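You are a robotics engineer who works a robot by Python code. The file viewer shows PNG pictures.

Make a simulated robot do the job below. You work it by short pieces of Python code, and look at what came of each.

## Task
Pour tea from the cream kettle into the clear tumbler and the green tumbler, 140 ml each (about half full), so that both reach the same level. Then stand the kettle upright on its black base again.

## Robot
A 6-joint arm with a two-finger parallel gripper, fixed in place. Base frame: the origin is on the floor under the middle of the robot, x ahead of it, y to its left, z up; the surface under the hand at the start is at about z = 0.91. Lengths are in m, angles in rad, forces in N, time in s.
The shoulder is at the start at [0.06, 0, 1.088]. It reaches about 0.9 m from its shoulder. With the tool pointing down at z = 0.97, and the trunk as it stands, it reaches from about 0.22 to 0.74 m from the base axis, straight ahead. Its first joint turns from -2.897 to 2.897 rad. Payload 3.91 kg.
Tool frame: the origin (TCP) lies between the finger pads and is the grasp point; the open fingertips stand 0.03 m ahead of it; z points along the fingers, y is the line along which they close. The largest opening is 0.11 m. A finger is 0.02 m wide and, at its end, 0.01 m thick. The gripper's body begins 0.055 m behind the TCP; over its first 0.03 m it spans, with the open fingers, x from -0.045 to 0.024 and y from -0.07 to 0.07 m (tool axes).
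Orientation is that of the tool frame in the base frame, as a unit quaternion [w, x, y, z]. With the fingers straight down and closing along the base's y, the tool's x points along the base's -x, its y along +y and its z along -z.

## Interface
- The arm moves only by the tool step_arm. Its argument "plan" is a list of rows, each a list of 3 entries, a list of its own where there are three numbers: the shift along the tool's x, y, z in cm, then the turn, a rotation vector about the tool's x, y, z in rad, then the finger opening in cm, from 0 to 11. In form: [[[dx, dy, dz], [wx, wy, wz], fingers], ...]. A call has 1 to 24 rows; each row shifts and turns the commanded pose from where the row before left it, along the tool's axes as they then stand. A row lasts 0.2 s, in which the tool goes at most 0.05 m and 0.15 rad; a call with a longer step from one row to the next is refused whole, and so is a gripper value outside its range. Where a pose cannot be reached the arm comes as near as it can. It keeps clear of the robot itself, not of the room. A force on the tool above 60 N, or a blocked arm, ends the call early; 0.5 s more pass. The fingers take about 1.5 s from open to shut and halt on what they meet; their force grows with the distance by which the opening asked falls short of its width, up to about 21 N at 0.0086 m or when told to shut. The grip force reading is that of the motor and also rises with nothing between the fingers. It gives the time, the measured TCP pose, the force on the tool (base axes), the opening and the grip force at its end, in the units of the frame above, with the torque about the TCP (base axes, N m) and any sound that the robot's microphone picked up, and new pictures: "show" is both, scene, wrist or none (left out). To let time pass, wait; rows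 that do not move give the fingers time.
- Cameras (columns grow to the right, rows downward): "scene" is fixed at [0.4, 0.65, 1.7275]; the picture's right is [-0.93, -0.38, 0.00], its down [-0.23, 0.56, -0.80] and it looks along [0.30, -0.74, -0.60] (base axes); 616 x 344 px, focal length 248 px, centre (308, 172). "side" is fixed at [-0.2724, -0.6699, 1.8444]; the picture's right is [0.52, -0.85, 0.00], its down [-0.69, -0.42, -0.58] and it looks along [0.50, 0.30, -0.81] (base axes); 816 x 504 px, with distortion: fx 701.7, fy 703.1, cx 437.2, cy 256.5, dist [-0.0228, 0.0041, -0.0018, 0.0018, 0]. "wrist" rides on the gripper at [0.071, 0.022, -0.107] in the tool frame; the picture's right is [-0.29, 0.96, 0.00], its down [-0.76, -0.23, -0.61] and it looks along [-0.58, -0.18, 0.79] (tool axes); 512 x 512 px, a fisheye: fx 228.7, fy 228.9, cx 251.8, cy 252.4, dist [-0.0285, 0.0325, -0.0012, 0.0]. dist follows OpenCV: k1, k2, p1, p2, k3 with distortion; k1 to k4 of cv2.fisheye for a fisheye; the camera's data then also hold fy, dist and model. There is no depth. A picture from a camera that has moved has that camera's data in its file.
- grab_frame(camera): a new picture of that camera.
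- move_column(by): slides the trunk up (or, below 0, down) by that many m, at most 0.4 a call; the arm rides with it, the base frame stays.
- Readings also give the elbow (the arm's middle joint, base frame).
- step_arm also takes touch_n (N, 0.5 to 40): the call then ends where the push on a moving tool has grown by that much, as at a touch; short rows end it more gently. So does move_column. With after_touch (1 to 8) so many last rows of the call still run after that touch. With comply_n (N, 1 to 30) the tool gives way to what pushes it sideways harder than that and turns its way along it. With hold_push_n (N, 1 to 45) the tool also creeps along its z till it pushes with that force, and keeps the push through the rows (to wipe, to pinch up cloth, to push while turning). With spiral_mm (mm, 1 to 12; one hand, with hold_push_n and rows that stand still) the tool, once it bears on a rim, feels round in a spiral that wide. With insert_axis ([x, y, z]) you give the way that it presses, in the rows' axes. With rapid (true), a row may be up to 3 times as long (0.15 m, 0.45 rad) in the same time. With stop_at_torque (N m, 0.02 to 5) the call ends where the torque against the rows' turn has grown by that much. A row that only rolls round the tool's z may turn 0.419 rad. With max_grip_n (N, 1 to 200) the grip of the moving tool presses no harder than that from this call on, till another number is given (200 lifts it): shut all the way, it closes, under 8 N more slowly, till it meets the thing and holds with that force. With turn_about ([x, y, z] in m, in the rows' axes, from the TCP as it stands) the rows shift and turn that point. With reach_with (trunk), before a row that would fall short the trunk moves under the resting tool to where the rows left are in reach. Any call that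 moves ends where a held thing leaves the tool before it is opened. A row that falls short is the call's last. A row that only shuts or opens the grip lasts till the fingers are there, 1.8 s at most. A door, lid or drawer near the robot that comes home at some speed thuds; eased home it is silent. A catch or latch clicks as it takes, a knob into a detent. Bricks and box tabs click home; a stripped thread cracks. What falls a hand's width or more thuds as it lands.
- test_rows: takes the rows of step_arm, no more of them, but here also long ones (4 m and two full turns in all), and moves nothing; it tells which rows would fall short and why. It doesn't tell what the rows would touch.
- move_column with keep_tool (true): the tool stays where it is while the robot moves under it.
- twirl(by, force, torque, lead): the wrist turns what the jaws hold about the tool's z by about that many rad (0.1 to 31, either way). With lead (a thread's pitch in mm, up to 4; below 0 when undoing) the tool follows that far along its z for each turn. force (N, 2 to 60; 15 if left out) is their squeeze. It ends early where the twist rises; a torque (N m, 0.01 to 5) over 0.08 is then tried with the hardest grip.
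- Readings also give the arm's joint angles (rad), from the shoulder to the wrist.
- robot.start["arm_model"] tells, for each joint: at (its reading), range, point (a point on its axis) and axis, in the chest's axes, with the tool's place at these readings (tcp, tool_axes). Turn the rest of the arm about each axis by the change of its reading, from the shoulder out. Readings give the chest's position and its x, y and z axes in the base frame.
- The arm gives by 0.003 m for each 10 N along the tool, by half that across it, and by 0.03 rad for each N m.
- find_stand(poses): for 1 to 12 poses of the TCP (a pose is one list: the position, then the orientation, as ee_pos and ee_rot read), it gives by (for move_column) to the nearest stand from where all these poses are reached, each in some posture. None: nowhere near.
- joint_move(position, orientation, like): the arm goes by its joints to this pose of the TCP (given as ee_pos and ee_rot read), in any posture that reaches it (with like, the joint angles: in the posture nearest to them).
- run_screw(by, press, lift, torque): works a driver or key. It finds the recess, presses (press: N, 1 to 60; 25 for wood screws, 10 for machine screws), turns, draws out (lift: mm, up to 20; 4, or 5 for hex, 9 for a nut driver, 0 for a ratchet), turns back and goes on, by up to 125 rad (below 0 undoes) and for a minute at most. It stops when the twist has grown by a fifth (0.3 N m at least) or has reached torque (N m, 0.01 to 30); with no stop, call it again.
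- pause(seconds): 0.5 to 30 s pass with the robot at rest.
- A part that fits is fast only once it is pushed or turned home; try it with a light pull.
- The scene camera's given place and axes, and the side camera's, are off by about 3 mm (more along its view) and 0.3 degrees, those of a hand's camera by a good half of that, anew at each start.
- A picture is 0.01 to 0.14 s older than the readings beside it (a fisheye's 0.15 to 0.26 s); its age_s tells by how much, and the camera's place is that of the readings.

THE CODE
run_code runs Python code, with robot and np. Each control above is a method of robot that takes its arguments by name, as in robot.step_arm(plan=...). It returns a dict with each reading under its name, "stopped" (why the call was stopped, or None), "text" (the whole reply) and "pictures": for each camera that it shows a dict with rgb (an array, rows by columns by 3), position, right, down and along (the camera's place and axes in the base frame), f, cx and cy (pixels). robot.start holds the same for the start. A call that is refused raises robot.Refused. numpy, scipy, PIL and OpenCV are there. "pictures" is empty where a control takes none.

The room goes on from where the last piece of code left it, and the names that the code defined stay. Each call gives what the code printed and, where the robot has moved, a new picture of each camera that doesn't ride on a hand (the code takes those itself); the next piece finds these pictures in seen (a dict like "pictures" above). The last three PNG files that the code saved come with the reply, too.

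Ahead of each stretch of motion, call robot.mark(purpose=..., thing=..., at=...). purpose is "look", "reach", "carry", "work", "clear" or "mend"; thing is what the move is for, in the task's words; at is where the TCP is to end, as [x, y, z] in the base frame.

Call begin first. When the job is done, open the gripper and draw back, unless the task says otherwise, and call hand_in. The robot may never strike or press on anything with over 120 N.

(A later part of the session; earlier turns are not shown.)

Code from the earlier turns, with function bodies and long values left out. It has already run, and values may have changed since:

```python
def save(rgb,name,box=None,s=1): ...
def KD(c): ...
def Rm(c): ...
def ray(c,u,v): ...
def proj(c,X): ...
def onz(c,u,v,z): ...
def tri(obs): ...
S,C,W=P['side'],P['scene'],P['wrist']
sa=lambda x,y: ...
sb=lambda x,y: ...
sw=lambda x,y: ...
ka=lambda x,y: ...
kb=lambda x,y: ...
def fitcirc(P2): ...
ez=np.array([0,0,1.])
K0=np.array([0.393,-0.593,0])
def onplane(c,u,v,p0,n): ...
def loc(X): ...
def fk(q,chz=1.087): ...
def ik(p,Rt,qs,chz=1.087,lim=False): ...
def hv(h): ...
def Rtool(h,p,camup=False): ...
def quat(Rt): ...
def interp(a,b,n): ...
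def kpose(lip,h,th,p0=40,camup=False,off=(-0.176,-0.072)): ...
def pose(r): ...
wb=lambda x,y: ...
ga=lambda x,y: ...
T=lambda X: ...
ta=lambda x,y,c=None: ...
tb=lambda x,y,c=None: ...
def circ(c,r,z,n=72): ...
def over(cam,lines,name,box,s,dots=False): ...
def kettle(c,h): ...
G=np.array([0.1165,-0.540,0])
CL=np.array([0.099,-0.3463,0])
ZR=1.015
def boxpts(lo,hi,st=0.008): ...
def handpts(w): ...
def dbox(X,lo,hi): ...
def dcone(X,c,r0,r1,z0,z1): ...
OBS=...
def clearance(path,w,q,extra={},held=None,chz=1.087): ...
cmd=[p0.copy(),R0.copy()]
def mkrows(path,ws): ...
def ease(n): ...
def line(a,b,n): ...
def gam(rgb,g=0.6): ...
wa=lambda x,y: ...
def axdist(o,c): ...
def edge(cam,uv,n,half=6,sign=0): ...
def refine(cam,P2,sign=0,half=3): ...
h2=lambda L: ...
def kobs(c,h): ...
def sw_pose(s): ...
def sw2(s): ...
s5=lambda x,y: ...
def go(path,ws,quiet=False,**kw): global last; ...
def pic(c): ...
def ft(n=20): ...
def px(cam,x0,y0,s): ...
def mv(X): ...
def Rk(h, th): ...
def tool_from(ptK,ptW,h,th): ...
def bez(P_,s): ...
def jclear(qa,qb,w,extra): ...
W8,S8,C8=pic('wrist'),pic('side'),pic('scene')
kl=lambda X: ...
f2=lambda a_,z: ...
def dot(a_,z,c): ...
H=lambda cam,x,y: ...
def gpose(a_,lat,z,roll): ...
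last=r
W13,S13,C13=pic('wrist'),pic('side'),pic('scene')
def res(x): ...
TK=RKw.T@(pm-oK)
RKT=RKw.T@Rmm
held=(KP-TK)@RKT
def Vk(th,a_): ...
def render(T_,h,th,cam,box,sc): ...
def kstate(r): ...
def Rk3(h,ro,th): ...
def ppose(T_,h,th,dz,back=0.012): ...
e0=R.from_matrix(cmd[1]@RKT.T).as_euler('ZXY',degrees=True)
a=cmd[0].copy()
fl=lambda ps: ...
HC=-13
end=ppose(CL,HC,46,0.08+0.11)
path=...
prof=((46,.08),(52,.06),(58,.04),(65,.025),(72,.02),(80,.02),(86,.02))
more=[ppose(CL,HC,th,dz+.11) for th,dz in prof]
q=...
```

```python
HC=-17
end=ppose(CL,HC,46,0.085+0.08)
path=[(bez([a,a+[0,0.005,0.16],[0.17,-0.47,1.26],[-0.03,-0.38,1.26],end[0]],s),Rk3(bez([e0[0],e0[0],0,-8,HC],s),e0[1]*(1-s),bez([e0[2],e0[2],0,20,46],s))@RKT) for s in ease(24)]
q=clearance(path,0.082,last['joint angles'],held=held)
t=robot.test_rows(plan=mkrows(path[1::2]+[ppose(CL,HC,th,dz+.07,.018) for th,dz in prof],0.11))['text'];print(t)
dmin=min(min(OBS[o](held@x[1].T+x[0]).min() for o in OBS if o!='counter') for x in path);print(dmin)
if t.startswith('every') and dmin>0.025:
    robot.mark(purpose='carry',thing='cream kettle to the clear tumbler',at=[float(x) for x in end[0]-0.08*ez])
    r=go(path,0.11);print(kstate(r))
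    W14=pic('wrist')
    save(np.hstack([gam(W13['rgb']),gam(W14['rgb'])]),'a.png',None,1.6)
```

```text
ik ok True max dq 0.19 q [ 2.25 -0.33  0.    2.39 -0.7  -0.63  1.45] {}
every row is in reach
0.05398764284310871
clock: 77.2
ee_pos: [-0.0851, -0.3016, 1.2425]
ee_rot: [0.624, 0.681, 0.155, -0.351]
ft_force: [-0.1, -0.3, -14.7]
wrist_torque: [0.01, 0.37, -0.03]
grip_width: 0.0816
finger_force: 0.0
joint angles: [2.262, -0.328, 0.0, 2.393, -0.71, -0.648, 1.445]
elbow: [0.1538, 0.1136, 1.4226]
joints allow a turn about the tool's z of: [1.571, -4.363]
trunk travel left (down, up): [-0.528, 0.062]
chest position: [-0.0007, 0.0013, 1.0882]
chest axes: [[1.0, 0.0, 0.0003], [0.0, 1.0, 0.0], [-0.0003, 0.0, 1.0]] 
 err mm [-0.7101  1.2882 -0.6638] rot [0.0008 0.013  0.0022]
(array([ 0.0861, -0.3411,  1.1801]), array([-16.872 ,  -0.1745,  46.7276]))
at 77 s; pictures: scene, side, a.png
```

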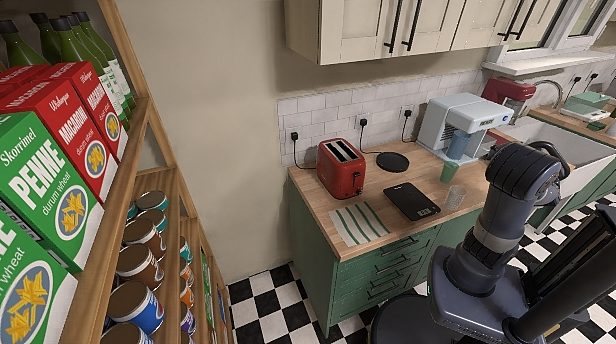

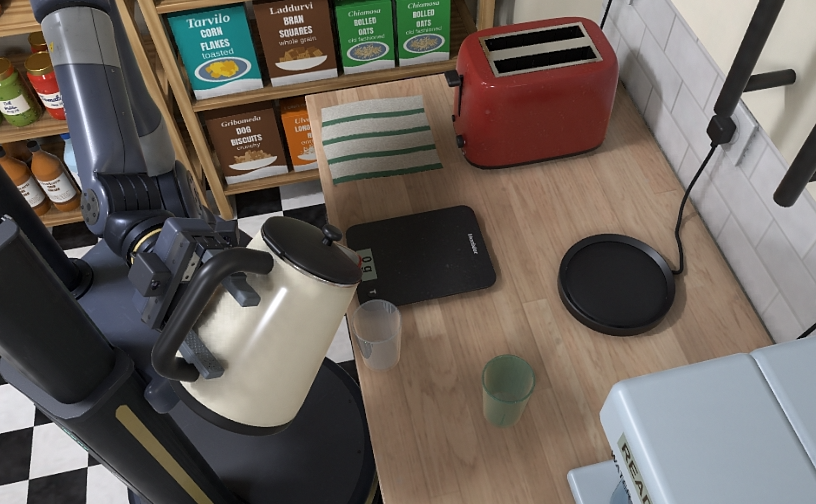

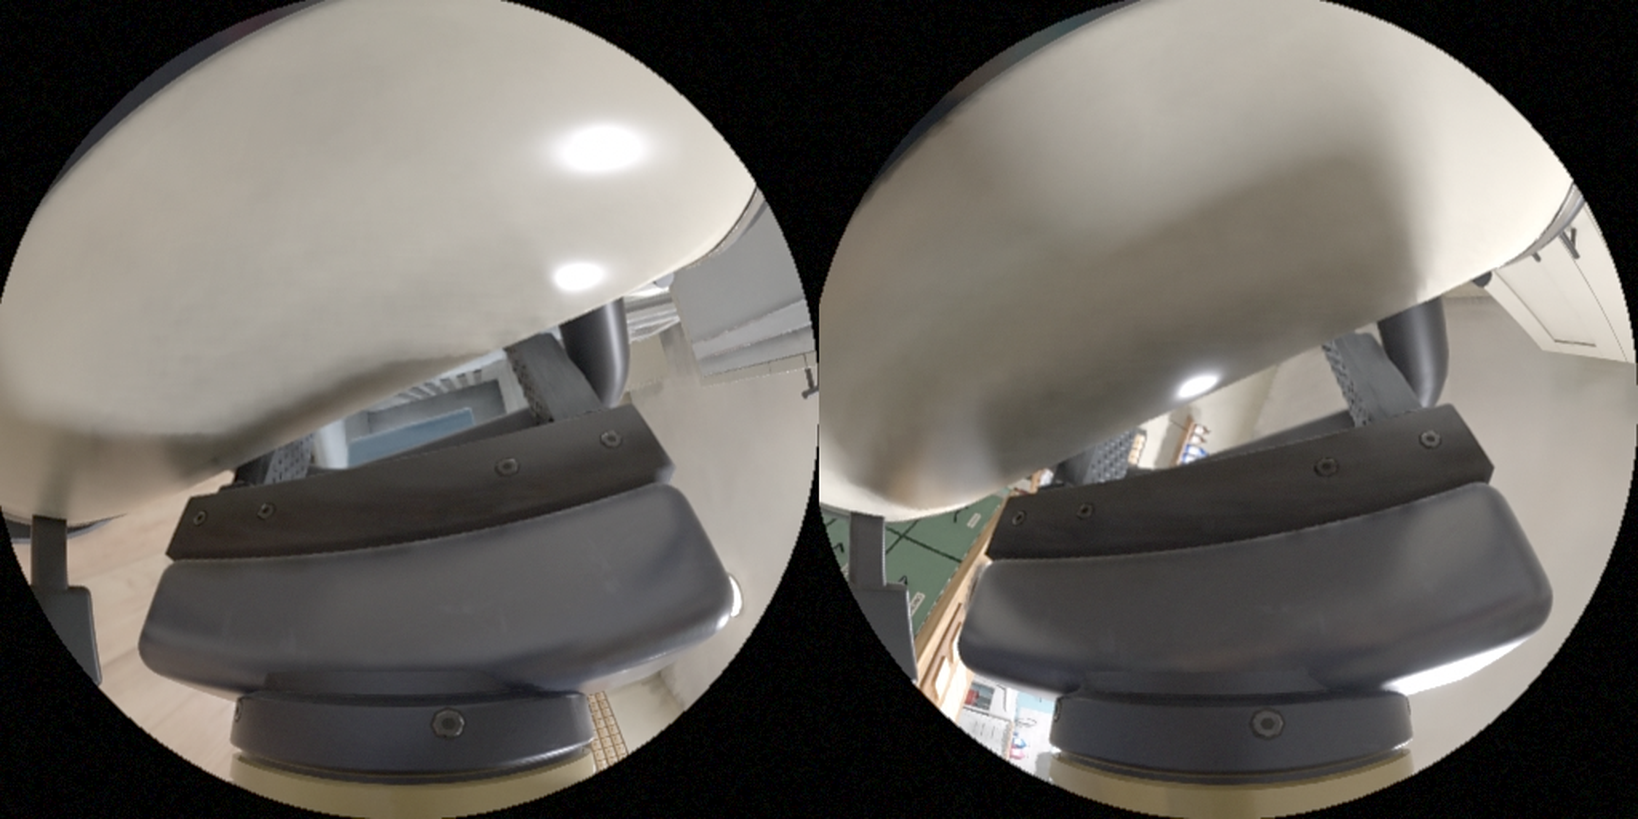

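```python
S14,C14=pic('side'),pic('scene');r14=last
r=robot.move_column(by=-0.08);last=r;cmd[0]=cmd[0]-0.08*ez;print(r['text'],kstate(r),pose(r)[0]-cmd[0])
def kmodel(r):
    pm,Rmm=pose(r);Rr=Rmm@RKT.T
    return [(L-TK)@Rr.T+pm for L in kettle(np.zeros(3),0)+[np.array([[.0126,0,1.15]])]]
def tmodel(T_): return [circ(T_,.035,ZR,36),circ(T_,.026,.91,36)]
W15,S15,C15=pic('wrist'),pic('side'),pic('scene')
over(dict(S15,rgb=gam(S15['rgb'])),kmodel(r)+tmodel(CL),'a.png',(150,220,430,470),5,True)
over(dict(C15,rgb=gam(C15['rgb'])),kmodel(r)+tmodel(CL),'b.png',(430,130,550,220),10,True)
over(dict(S14,rgb=gam(S14['rgb'])),[circ(K0,.089,.911),circ(K0,.089,.935)],'c.png',(545,220,695,350),7,True)
```

```text
clock: 80.8
ee_pos: [-0.0849, -0.3011, 1.1615]
ee_rot: [0.624, 0.681, 0.155, -0.351]
ft_force: [0.5, 0.2, -15.1]
wrist_torque: [0.04, 0.41, 0.02]
grip_width: 0.0816
finger_force: 0.1
joint angles: [2.257, -0.325, 0.0, 2.393, -0.698, -0.648, 1.436]
elbow: [0.1527, 0.1123, 1.3449]
trunk travel left (down, up): [-0.448, 0.142]
chest position: [0.0005, 0.0012, 1.0082]
chest axes: [[1.0, 0.0, 0.0004], [0.0, 1.0, 0.0001], [-0.0004, -0.0001, 1.0]] (array([ 0.0863, -0.3406,  1.0991]), array([-16.872 ,  -0.1745,  46.7276])) [-0.0005  0.0018 -0.0017]
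at 81 s; pictures: scene, side, a.png, b.png, c.png
```

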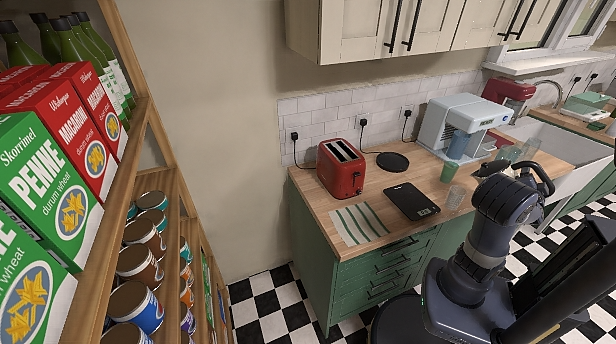

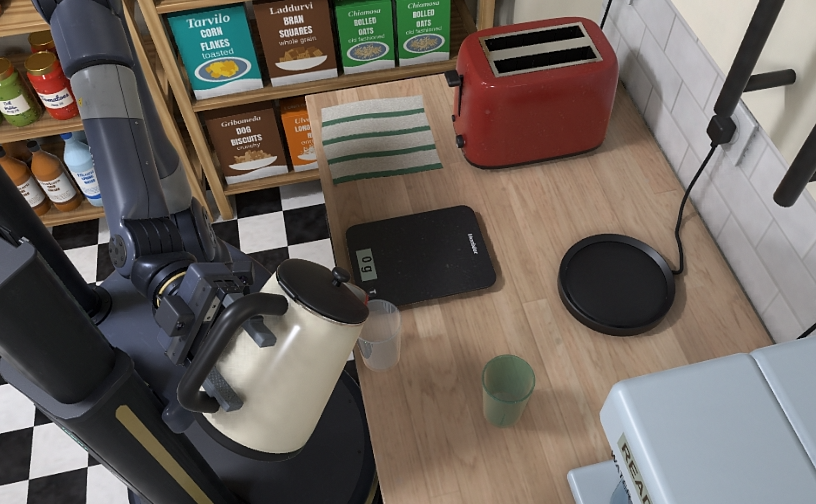

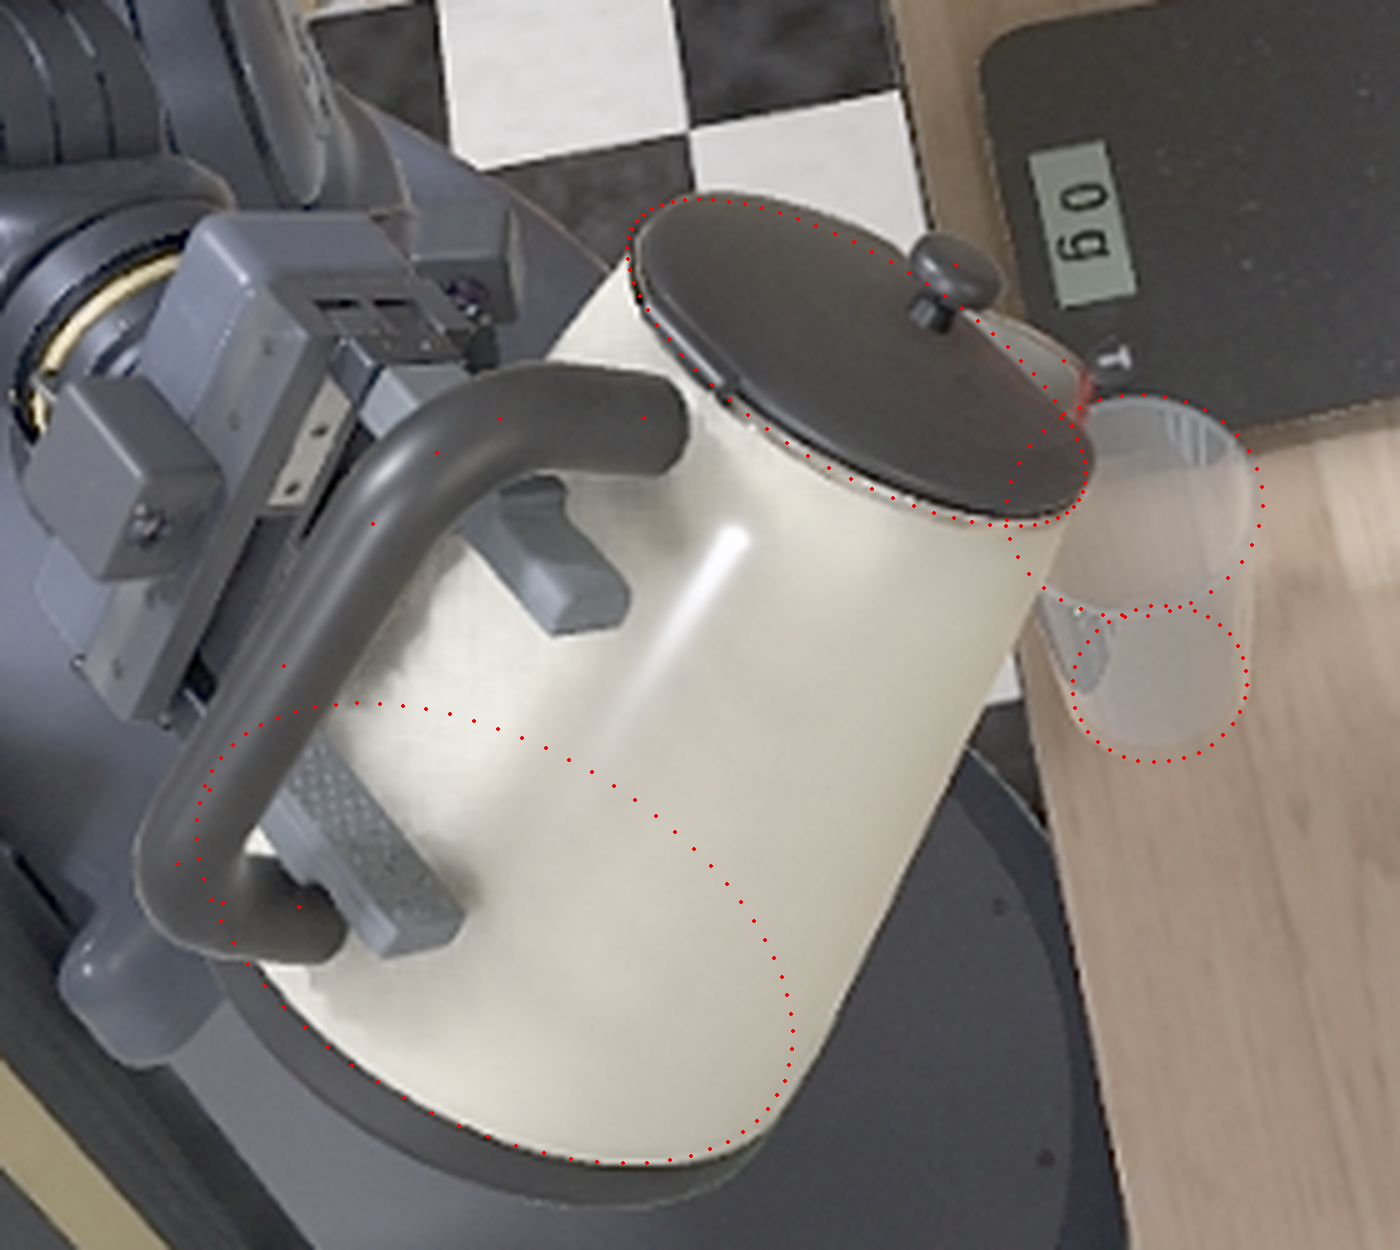

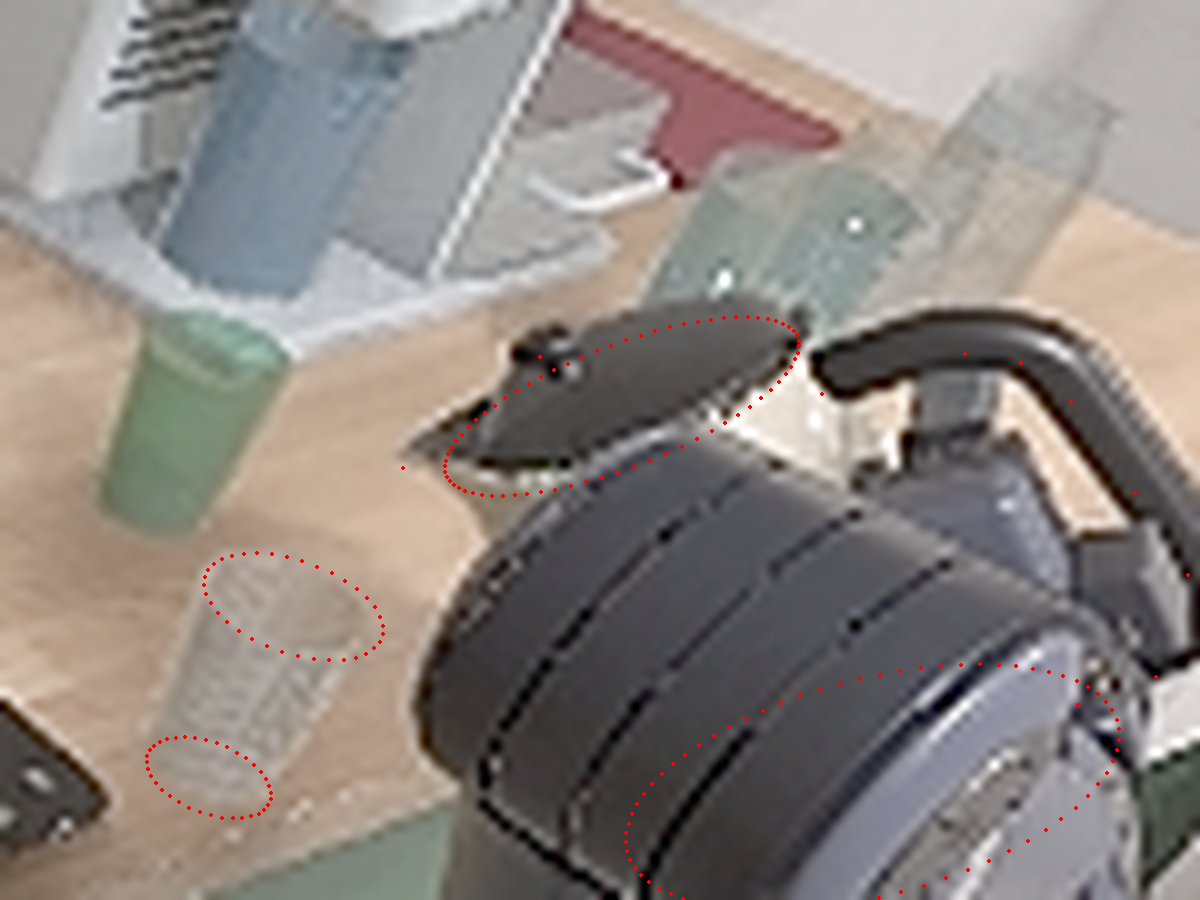

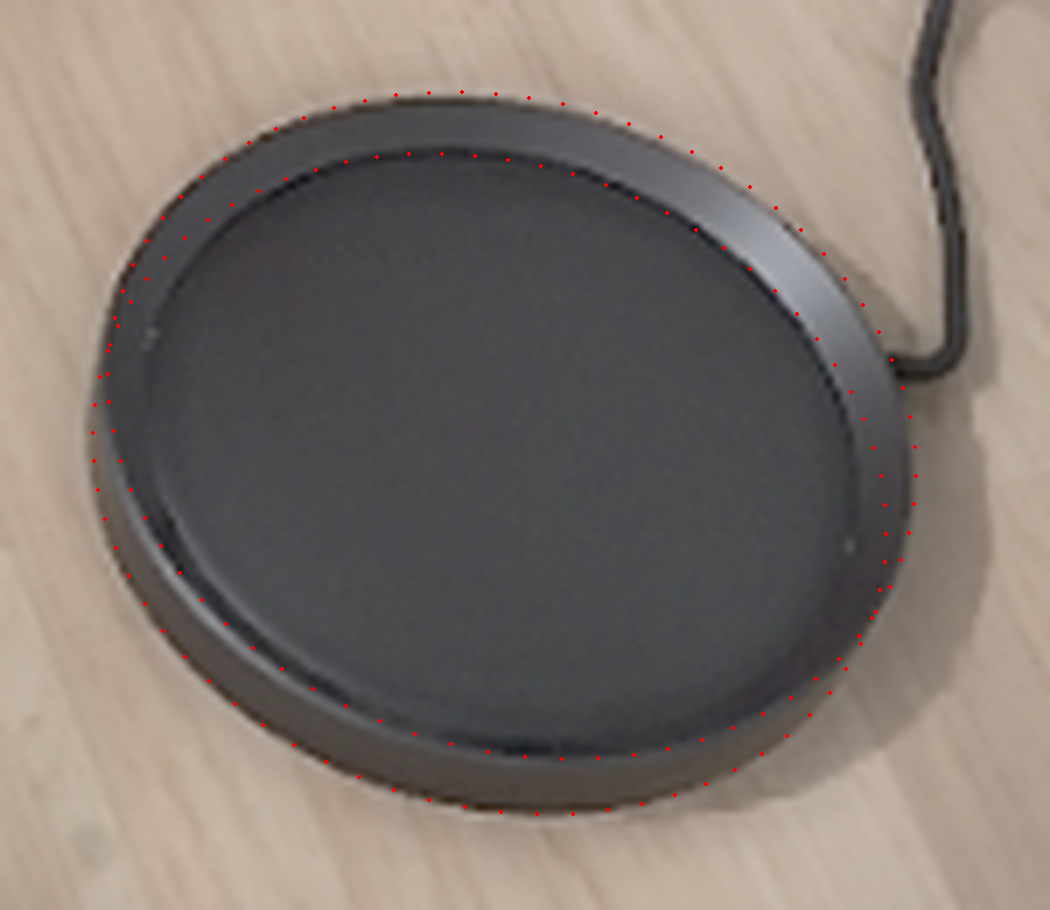

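```python
dzf=lambda th:float(np.interp(th,[46,52,58,62,66,70],[.085,.062,.041,.03,.023,.02]))
robot.mark(purpose='work',thing='pour tea from the cream kettle into the clear tumbler',at=[float(x) for x in ppose(CL,HC,72,.02)[0]])
path=[ppose(CL,HC,t,dzf(t),.011) for t in 46+16*ease(12)]
print(min(OBS['clear'](held@x[1].T+x[0]).min() for x in path))
r=go(path,0.11);print(kstate(r));TH=62
def show(T_=CL,box=(280,250,430,400)):
    global Wn,Sn,Cn
    Wn,Sn,Cn=pic('wrist'),pic('side'),pic('scene')
    save(np.hstack([gam(W13['rgb'])[100:440],gam(Wn['rgb'])[100:440]]),'a.png',None,1.5)
    save(Sn['rgb'],'b.png',box,7)
    save(Cn['rgb'],'c.png',(425,145,505,220),12)
show()
```

```text
0.026003223160544216
clock: 83.5
ee_pos: [-0.0622, -0.3095, 1.151]
ee_rot: [0.57, 0.656, 0.246, -0.429]
ft_force: [0.2, -0.1, -15.9]
wrist_torque: [-0.06, 0.09, 0.01]
grip_width: 0.0816
finger_force: 0.0
joint angles: [2.084, -0.332, 0.0, 2.428, -0.415, -0.586, 0.923]
elbow: [0.1346, 0.1281, 1.3412]
joints allow a turn about the tool's z of: [2.094, -3.84]
trunk travel left (down, up): [-0.448, 0.142]
chest position: [0.0005, 0.0012, 1.0082]
chest axes: [[1.0, 0.0, 0.0004], [0.0, 1.0, 0.0], [-0.0004, 0.0, 1.0]] 
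 err mm [-1.1478  0.5232 -3.3643] rot [ 0.0016  0.0008 -0.0011]
(array([ 0.0872, -0.3426,  1.0445]), array([-17.0645,   0.0754,  62.069 ]))
at 84 s; pictures: scene, side, a.png, b.png, c.png
```

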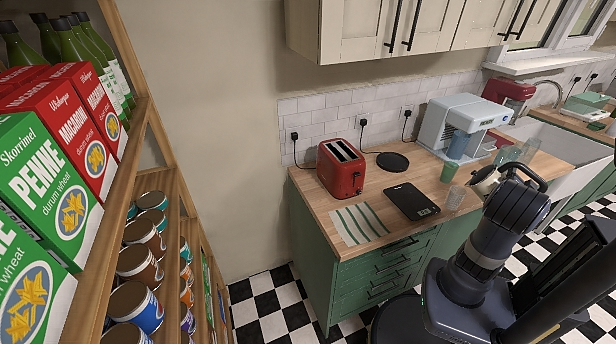

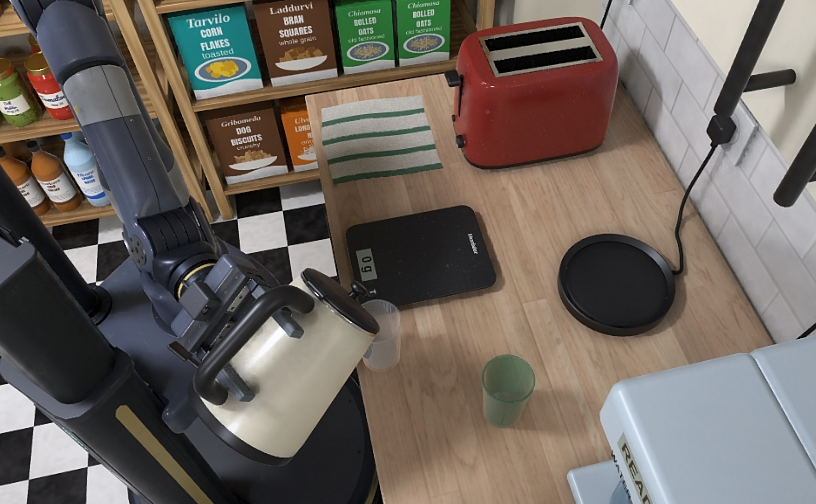

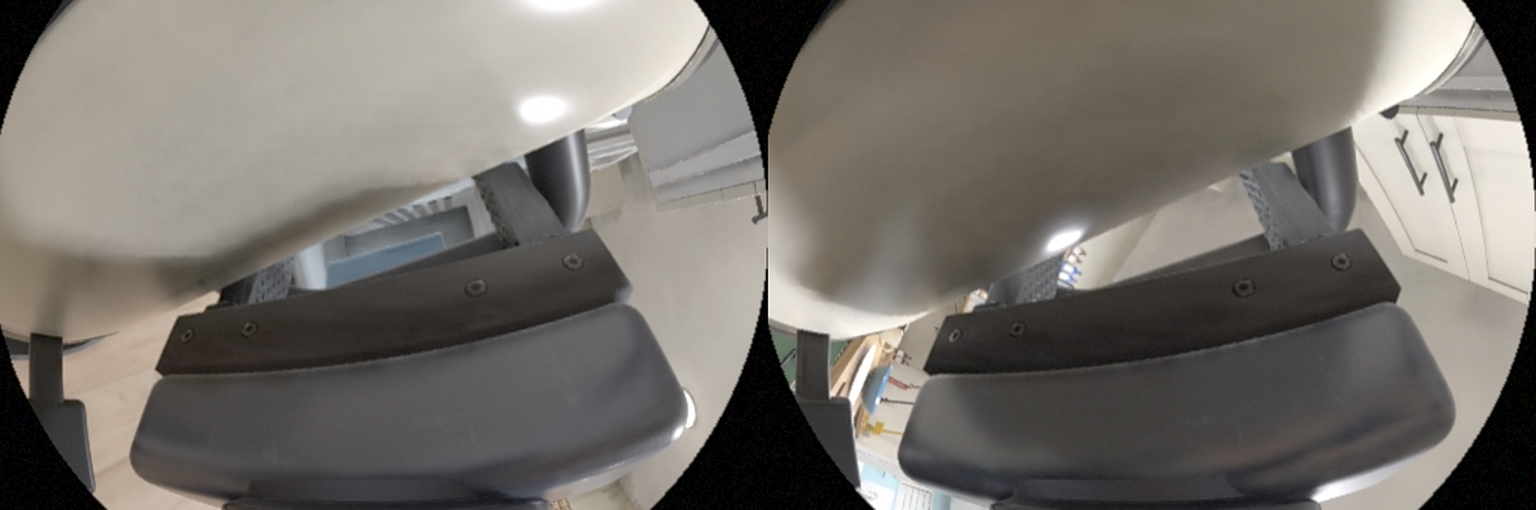

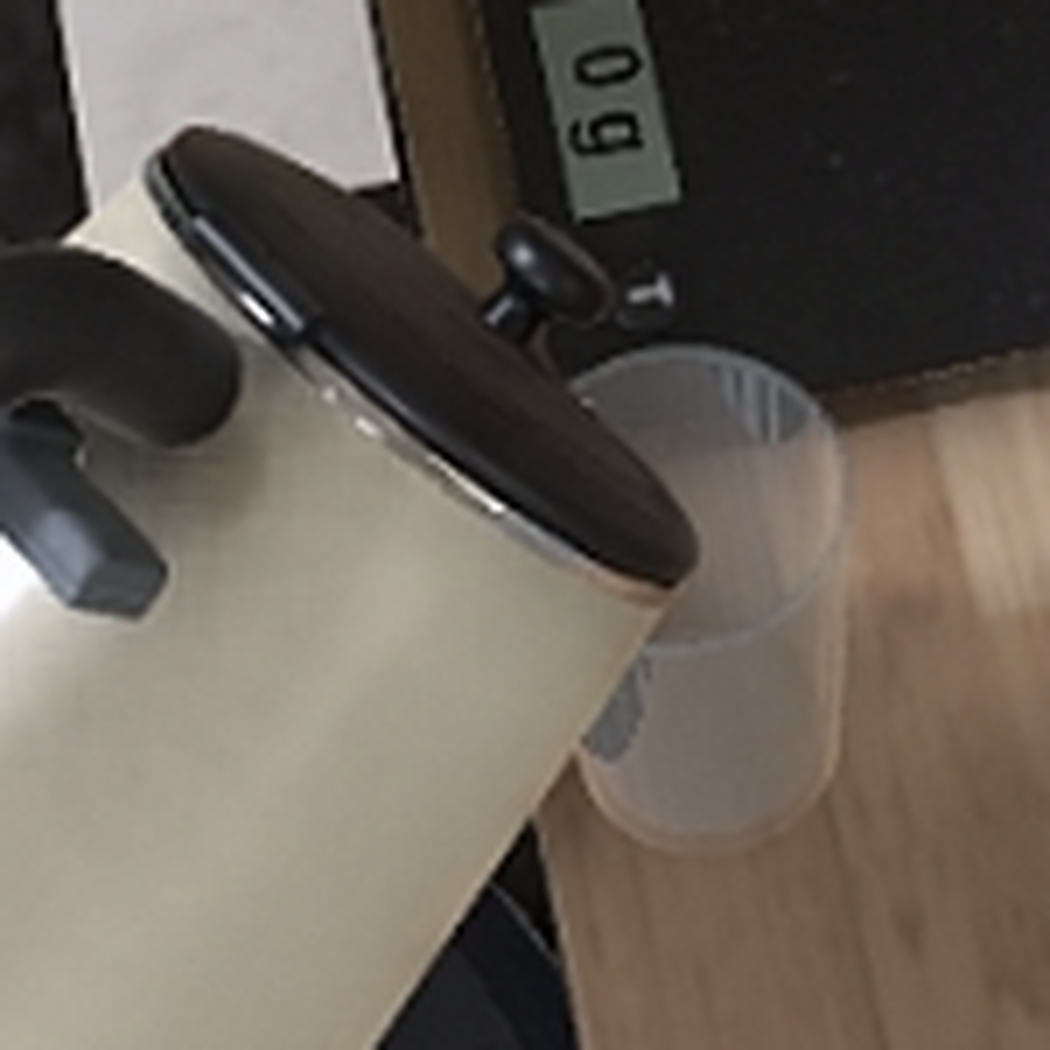

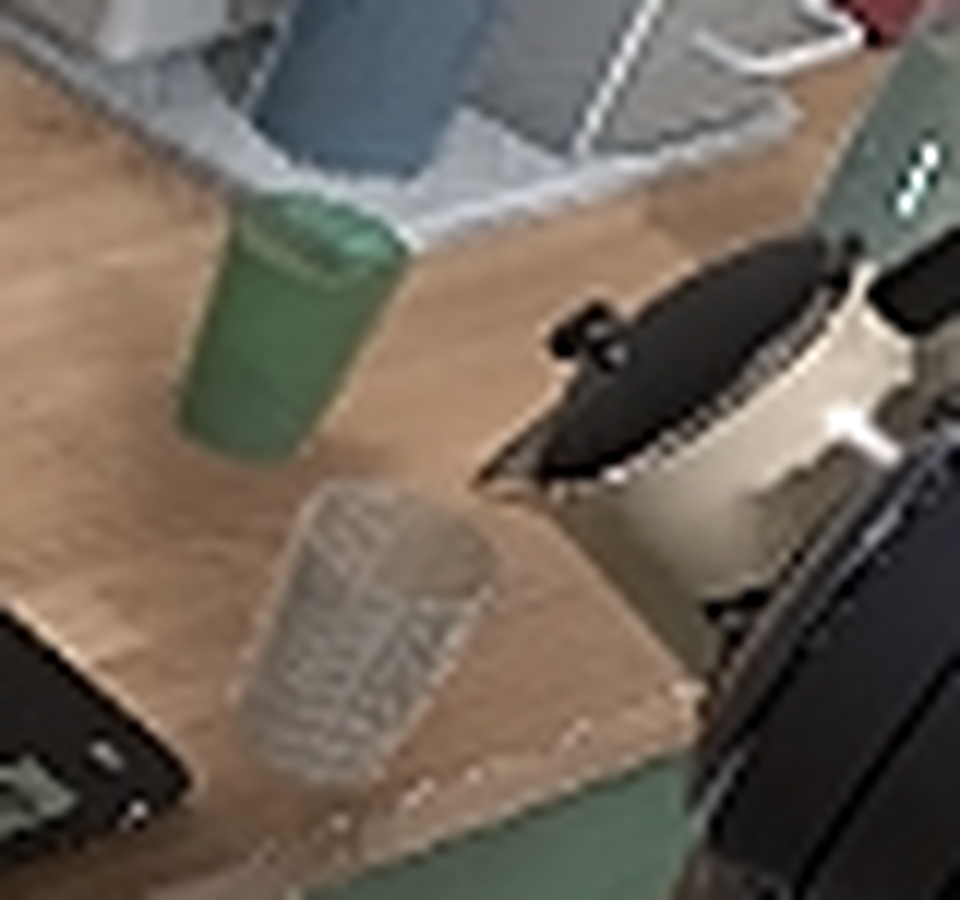

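```python
BK=0.006
def patch(cam,X,n=3):
    u,v=np.round(proj(cam,X)[0]).astype(int);return cam['rgb'][v-n:v+n+1,u-n:u+n+1].reshape(-1,3).mean(0)
def tint(cam,T_): return patch(cam,T_+.915*ez)/patch(cam,np.array([0.42,-0.43,.911]),8)
def tilt(T_,h,th,n,quiet=True):
    global TH
    r=go([ppose(T_,h,t,dzf(t),BK) for t in np.linspace(TH,th,n+1)[1:]],0.11,quiet=quiet);TH=th;return r
Sref_c,Cref_c=Sn,Cn
t0=tint(Sn,CL);print(t0)
log=[]
for th in [65,66.5,68,69.3,70.6,71.9]:
    r=tilt(CL,HC,th,4 if th==65 else 2);s_=pic('side');t=tint(s_,CL)
    log.append((r,s_))
    print(th,r['clock'],kstate(r),r['grip_width'],r['wrist_torque'],t/t0)
    if np.abs(t/t0-1).max()>0.1 or abs(r['grip_width']-0.0816)>0.0008:break
show()
```

```text
[0.6551 0.7099 0.7826]
65 86.6 (array([ 0.0929, -0.343 ,  1.0415]), array([-17.1751,  -0.0212,  64.7691])) 0.0816 [-0.14, 0.05, -0.03] [0.9901 0.9912 0.9918]
66.5 87.5 (array([ 0.0921, -0.3424,  1.0379]), array([-16.9073,  -0.116 ,  66.4448])) 0.0816 [-0.11, -0.02, 0.01] [0.9885 0.9883 0.9885]
68 88.3 (array([ 0.0916, -0.3431,  1.0383]), array([-17.0268,  -0.026 ,  67.9348])) 0.0816 [-0.05, -0.06, -0.01] [0.9889 0.9899 0.9919]
69.3 89.0 (array([ 0.0922, -0.3424,  1.0373]), array([-16.9438,  -0.3629,  69.2043])) 0.0816 [-0.11, -0.06, 0.01] [0.9881 0.9918 0.9915]
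70.6 90.0 (array([ 0.0922, -0.3453,  1.0357]), array([-17.1336,   0.0067,  70.4875])) 0.0816 [-0.13, -0.07, 0.02] [0.9476 0.8899 0.835 ]
at 90 s; pictures: scene, side, a.png, b.png, c.png
```

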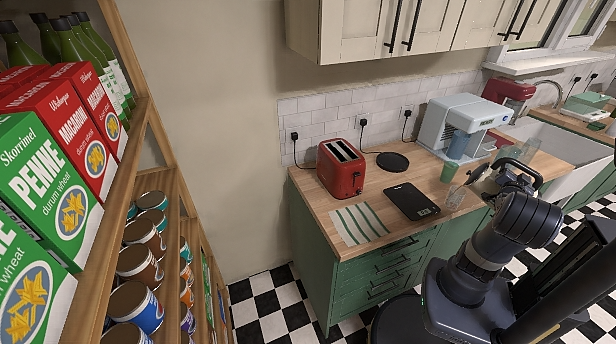

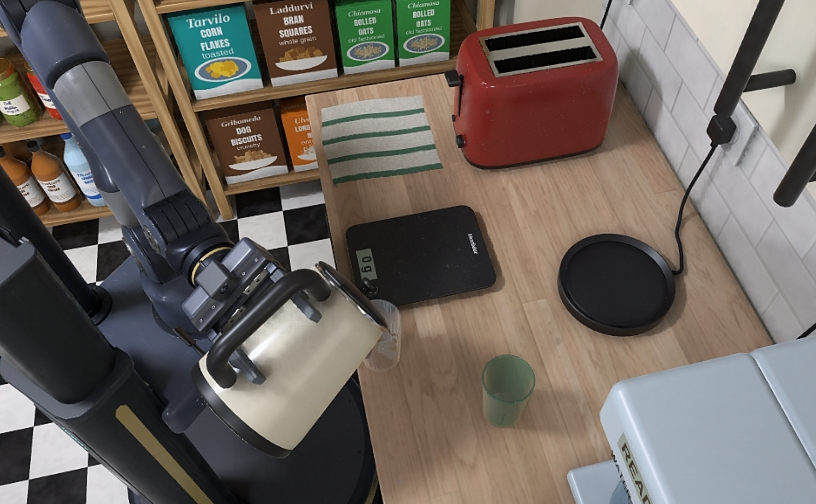

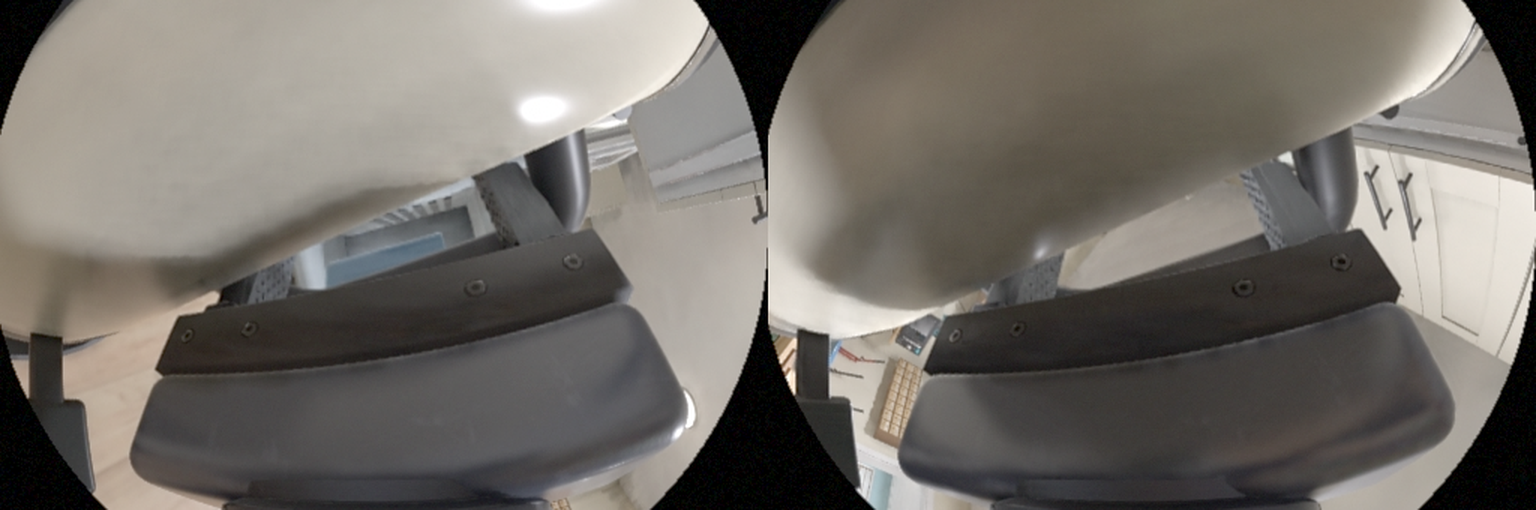

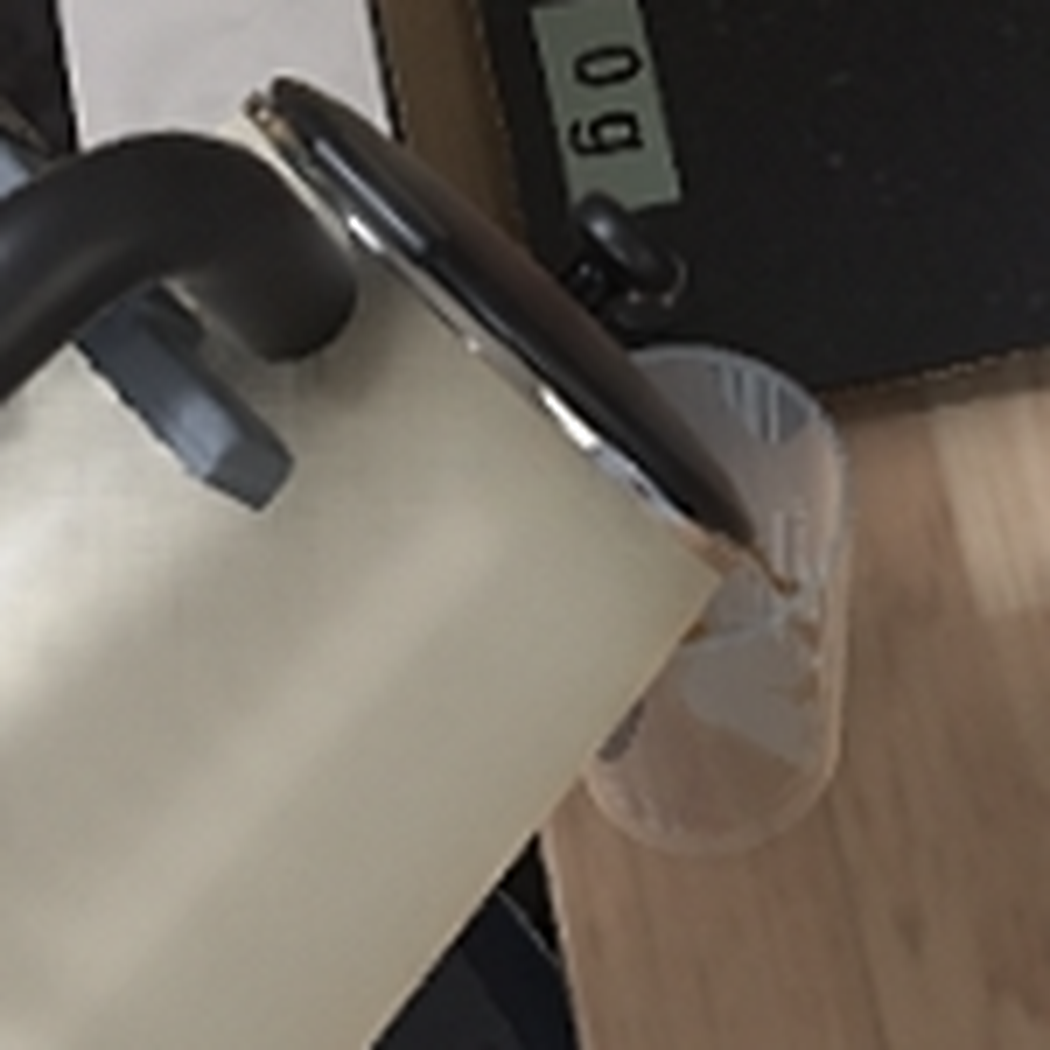

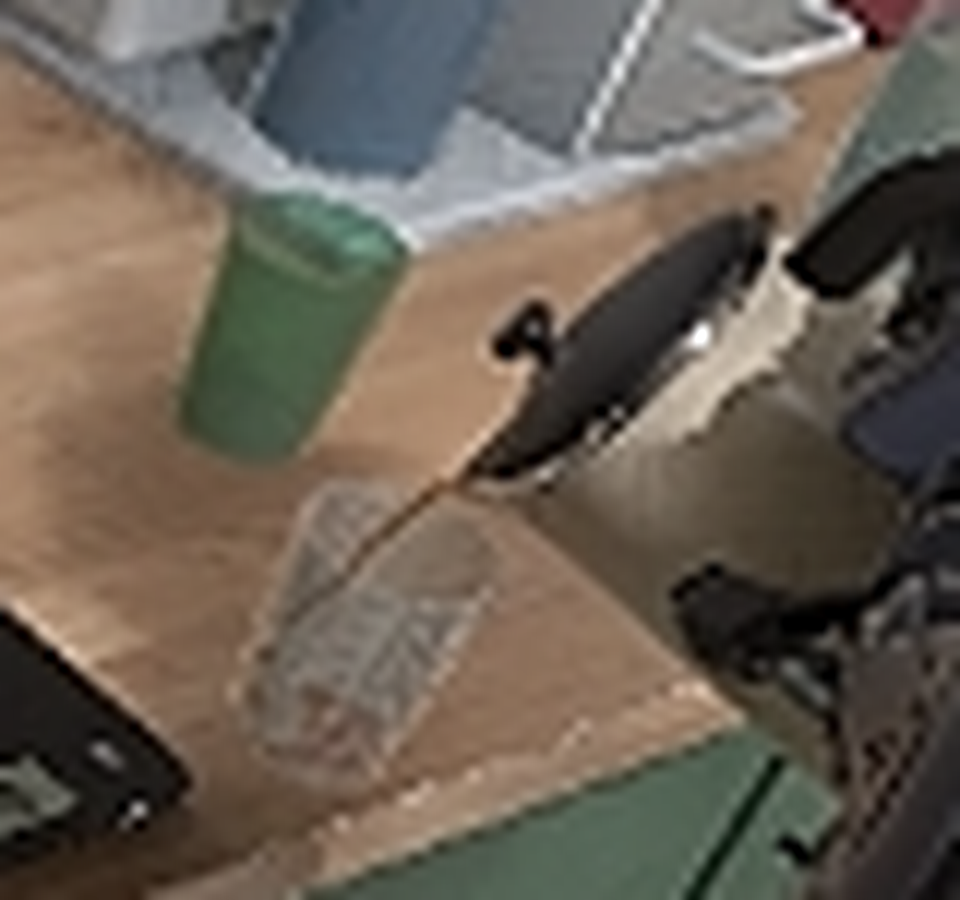

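```python
ser=[(last['clock'],Sn,Cn)]
def watch(n,dt):
    global last
    for i in range(n):
        r=robot.pause(seconds=dt);last=r;ser.append((r['clock'],pic('side'),pic('scene')));print(r['clock'],kstate(r),r.get('mean force'),r['grip_width'])
def strip(L,T_=CL):
    bs,bc=((342,295,412,380),(438,178,474,216)) if T_ is CL else ((473,348,543,433),(432,152,468,190))
    save(np.hstack([x[1]['rgb'][bs[1]:bs[3],bs[0]:bs[2]] for x in L]),'a.png',None,min(10,24/len(L)))
    save(np.hstack([x[2]['rgb'][bc[1]:bc[3],bc[0]:bc[2]] for x in L]),'b.png',None,min(18,46/len(L)))
watch(2,0.7);strip(ser)
```

```text
94.3 (array([ 0.0925, -0.3455,  1.0359]), array([-17.1865,  -0.0115,  70.326 ])) [-0.07, -0.18, -14.49] 0.0816
95.1 (array([ 0.0925, -0.3455,  1.0359]), array([-17.1865,  -0.0115,  70.326 ])) [-0.02, 0.02, -14.22] 0.0816
at 95 s; pictures: scene, side, a.png, b.png
```

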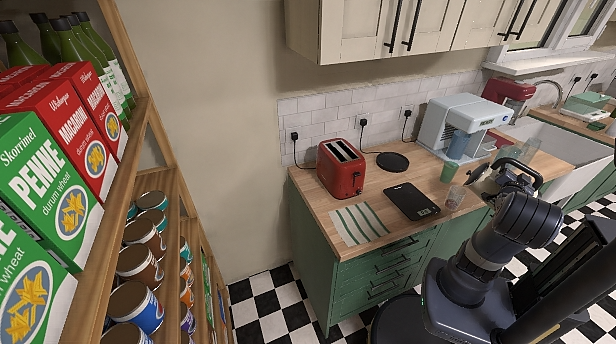

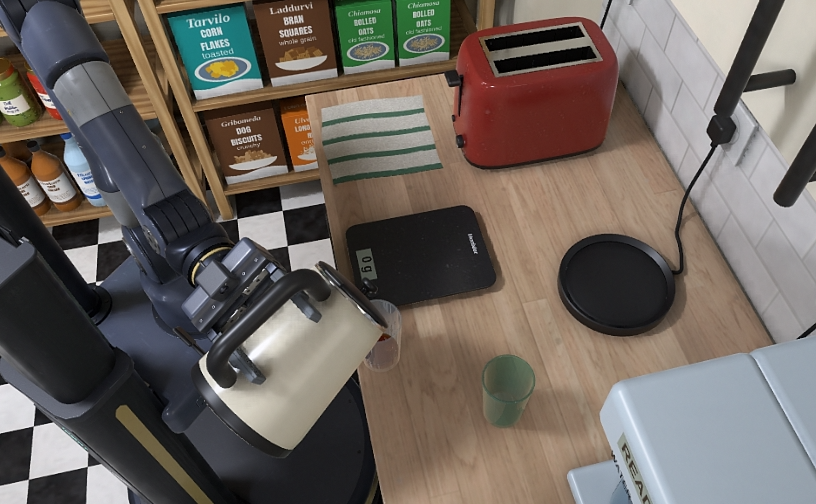

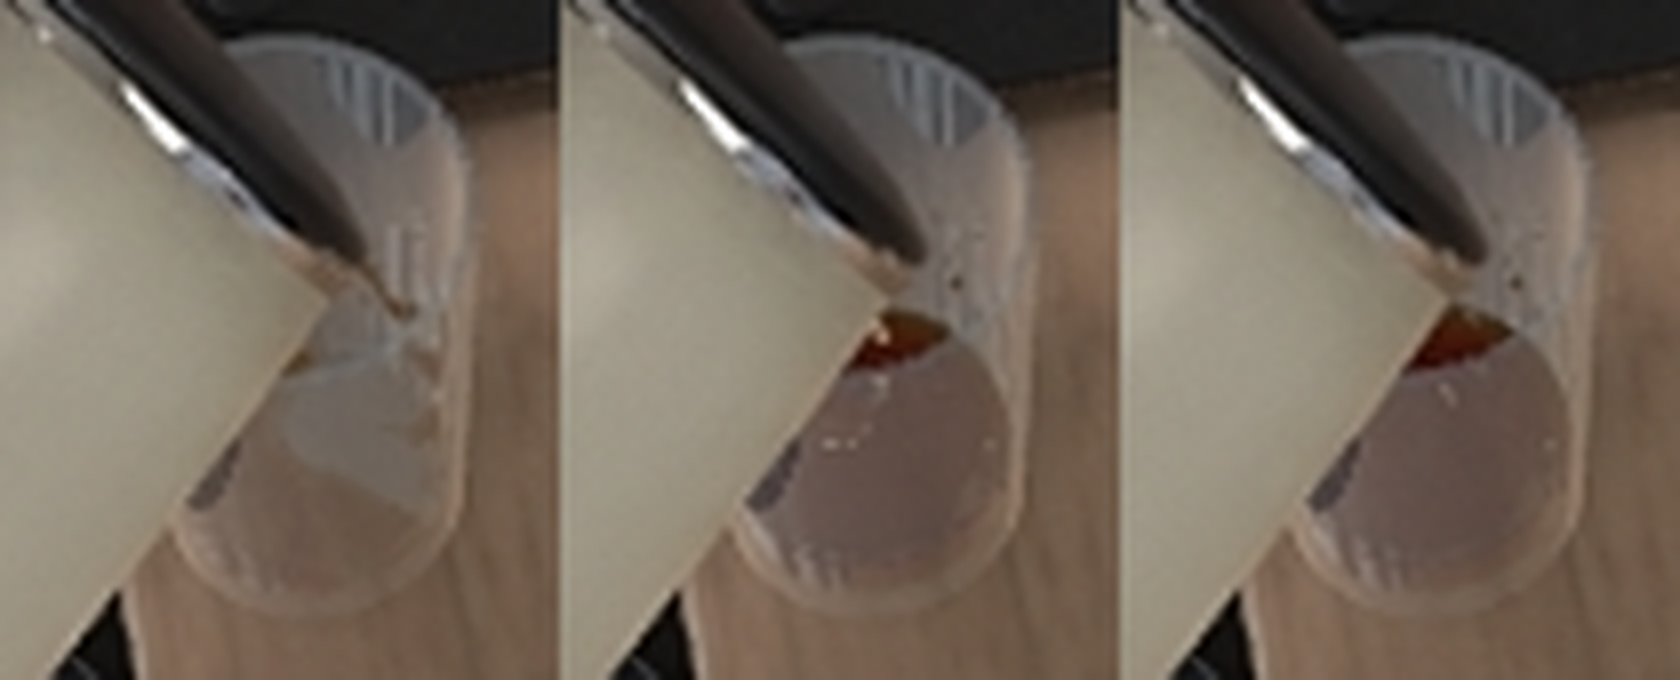

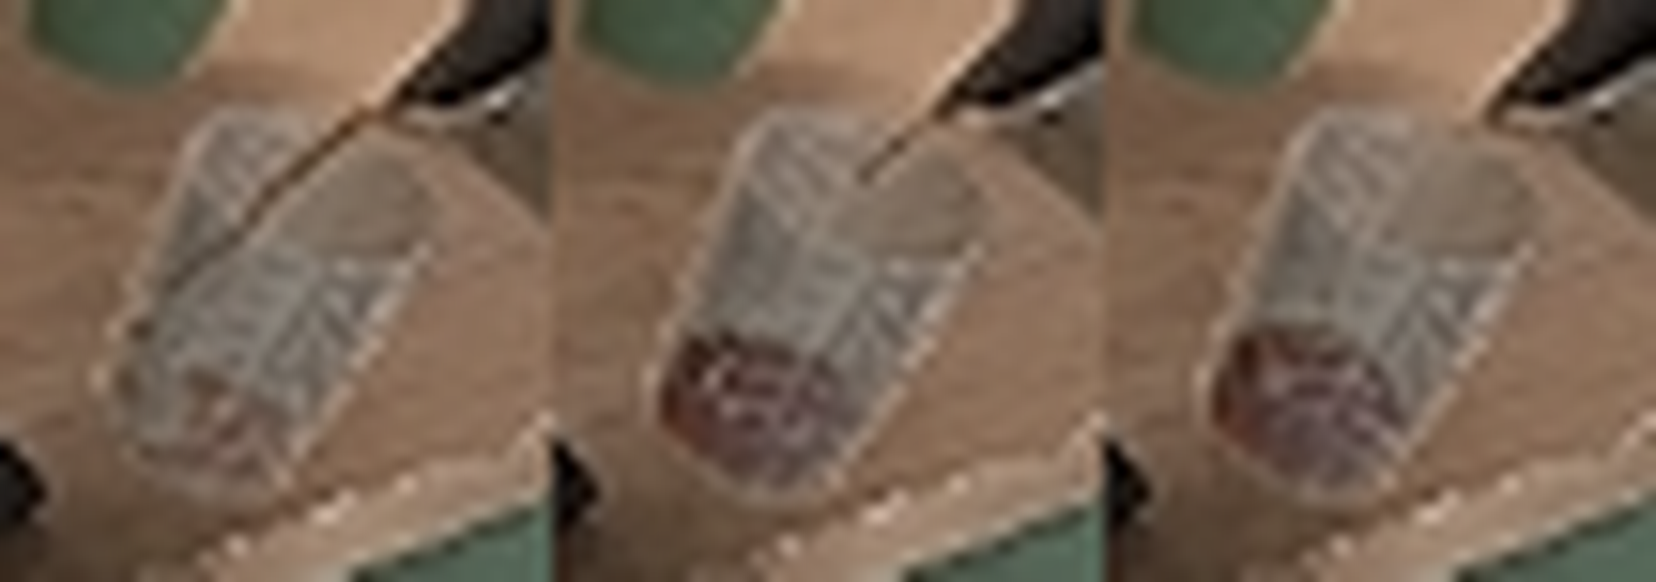

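```python
def enh(rgb,lo=60,hi=170): return np.clip((rgb.astype(float)-lo)/(hi-lo)*255,0,255).astype(np.uint8)
save(enh(Sref_c['rgb']),'a.png',(345,295,410,378),14)
save(enh(S14['rgb'],50,160),'b.png',(476,349,541,432),14)
save(enh(W8['rgb'],50,200),'c.png',(20,62,112,196),9)
```

```text
at 95 s; pictures: a.png, b.png, c.png
```

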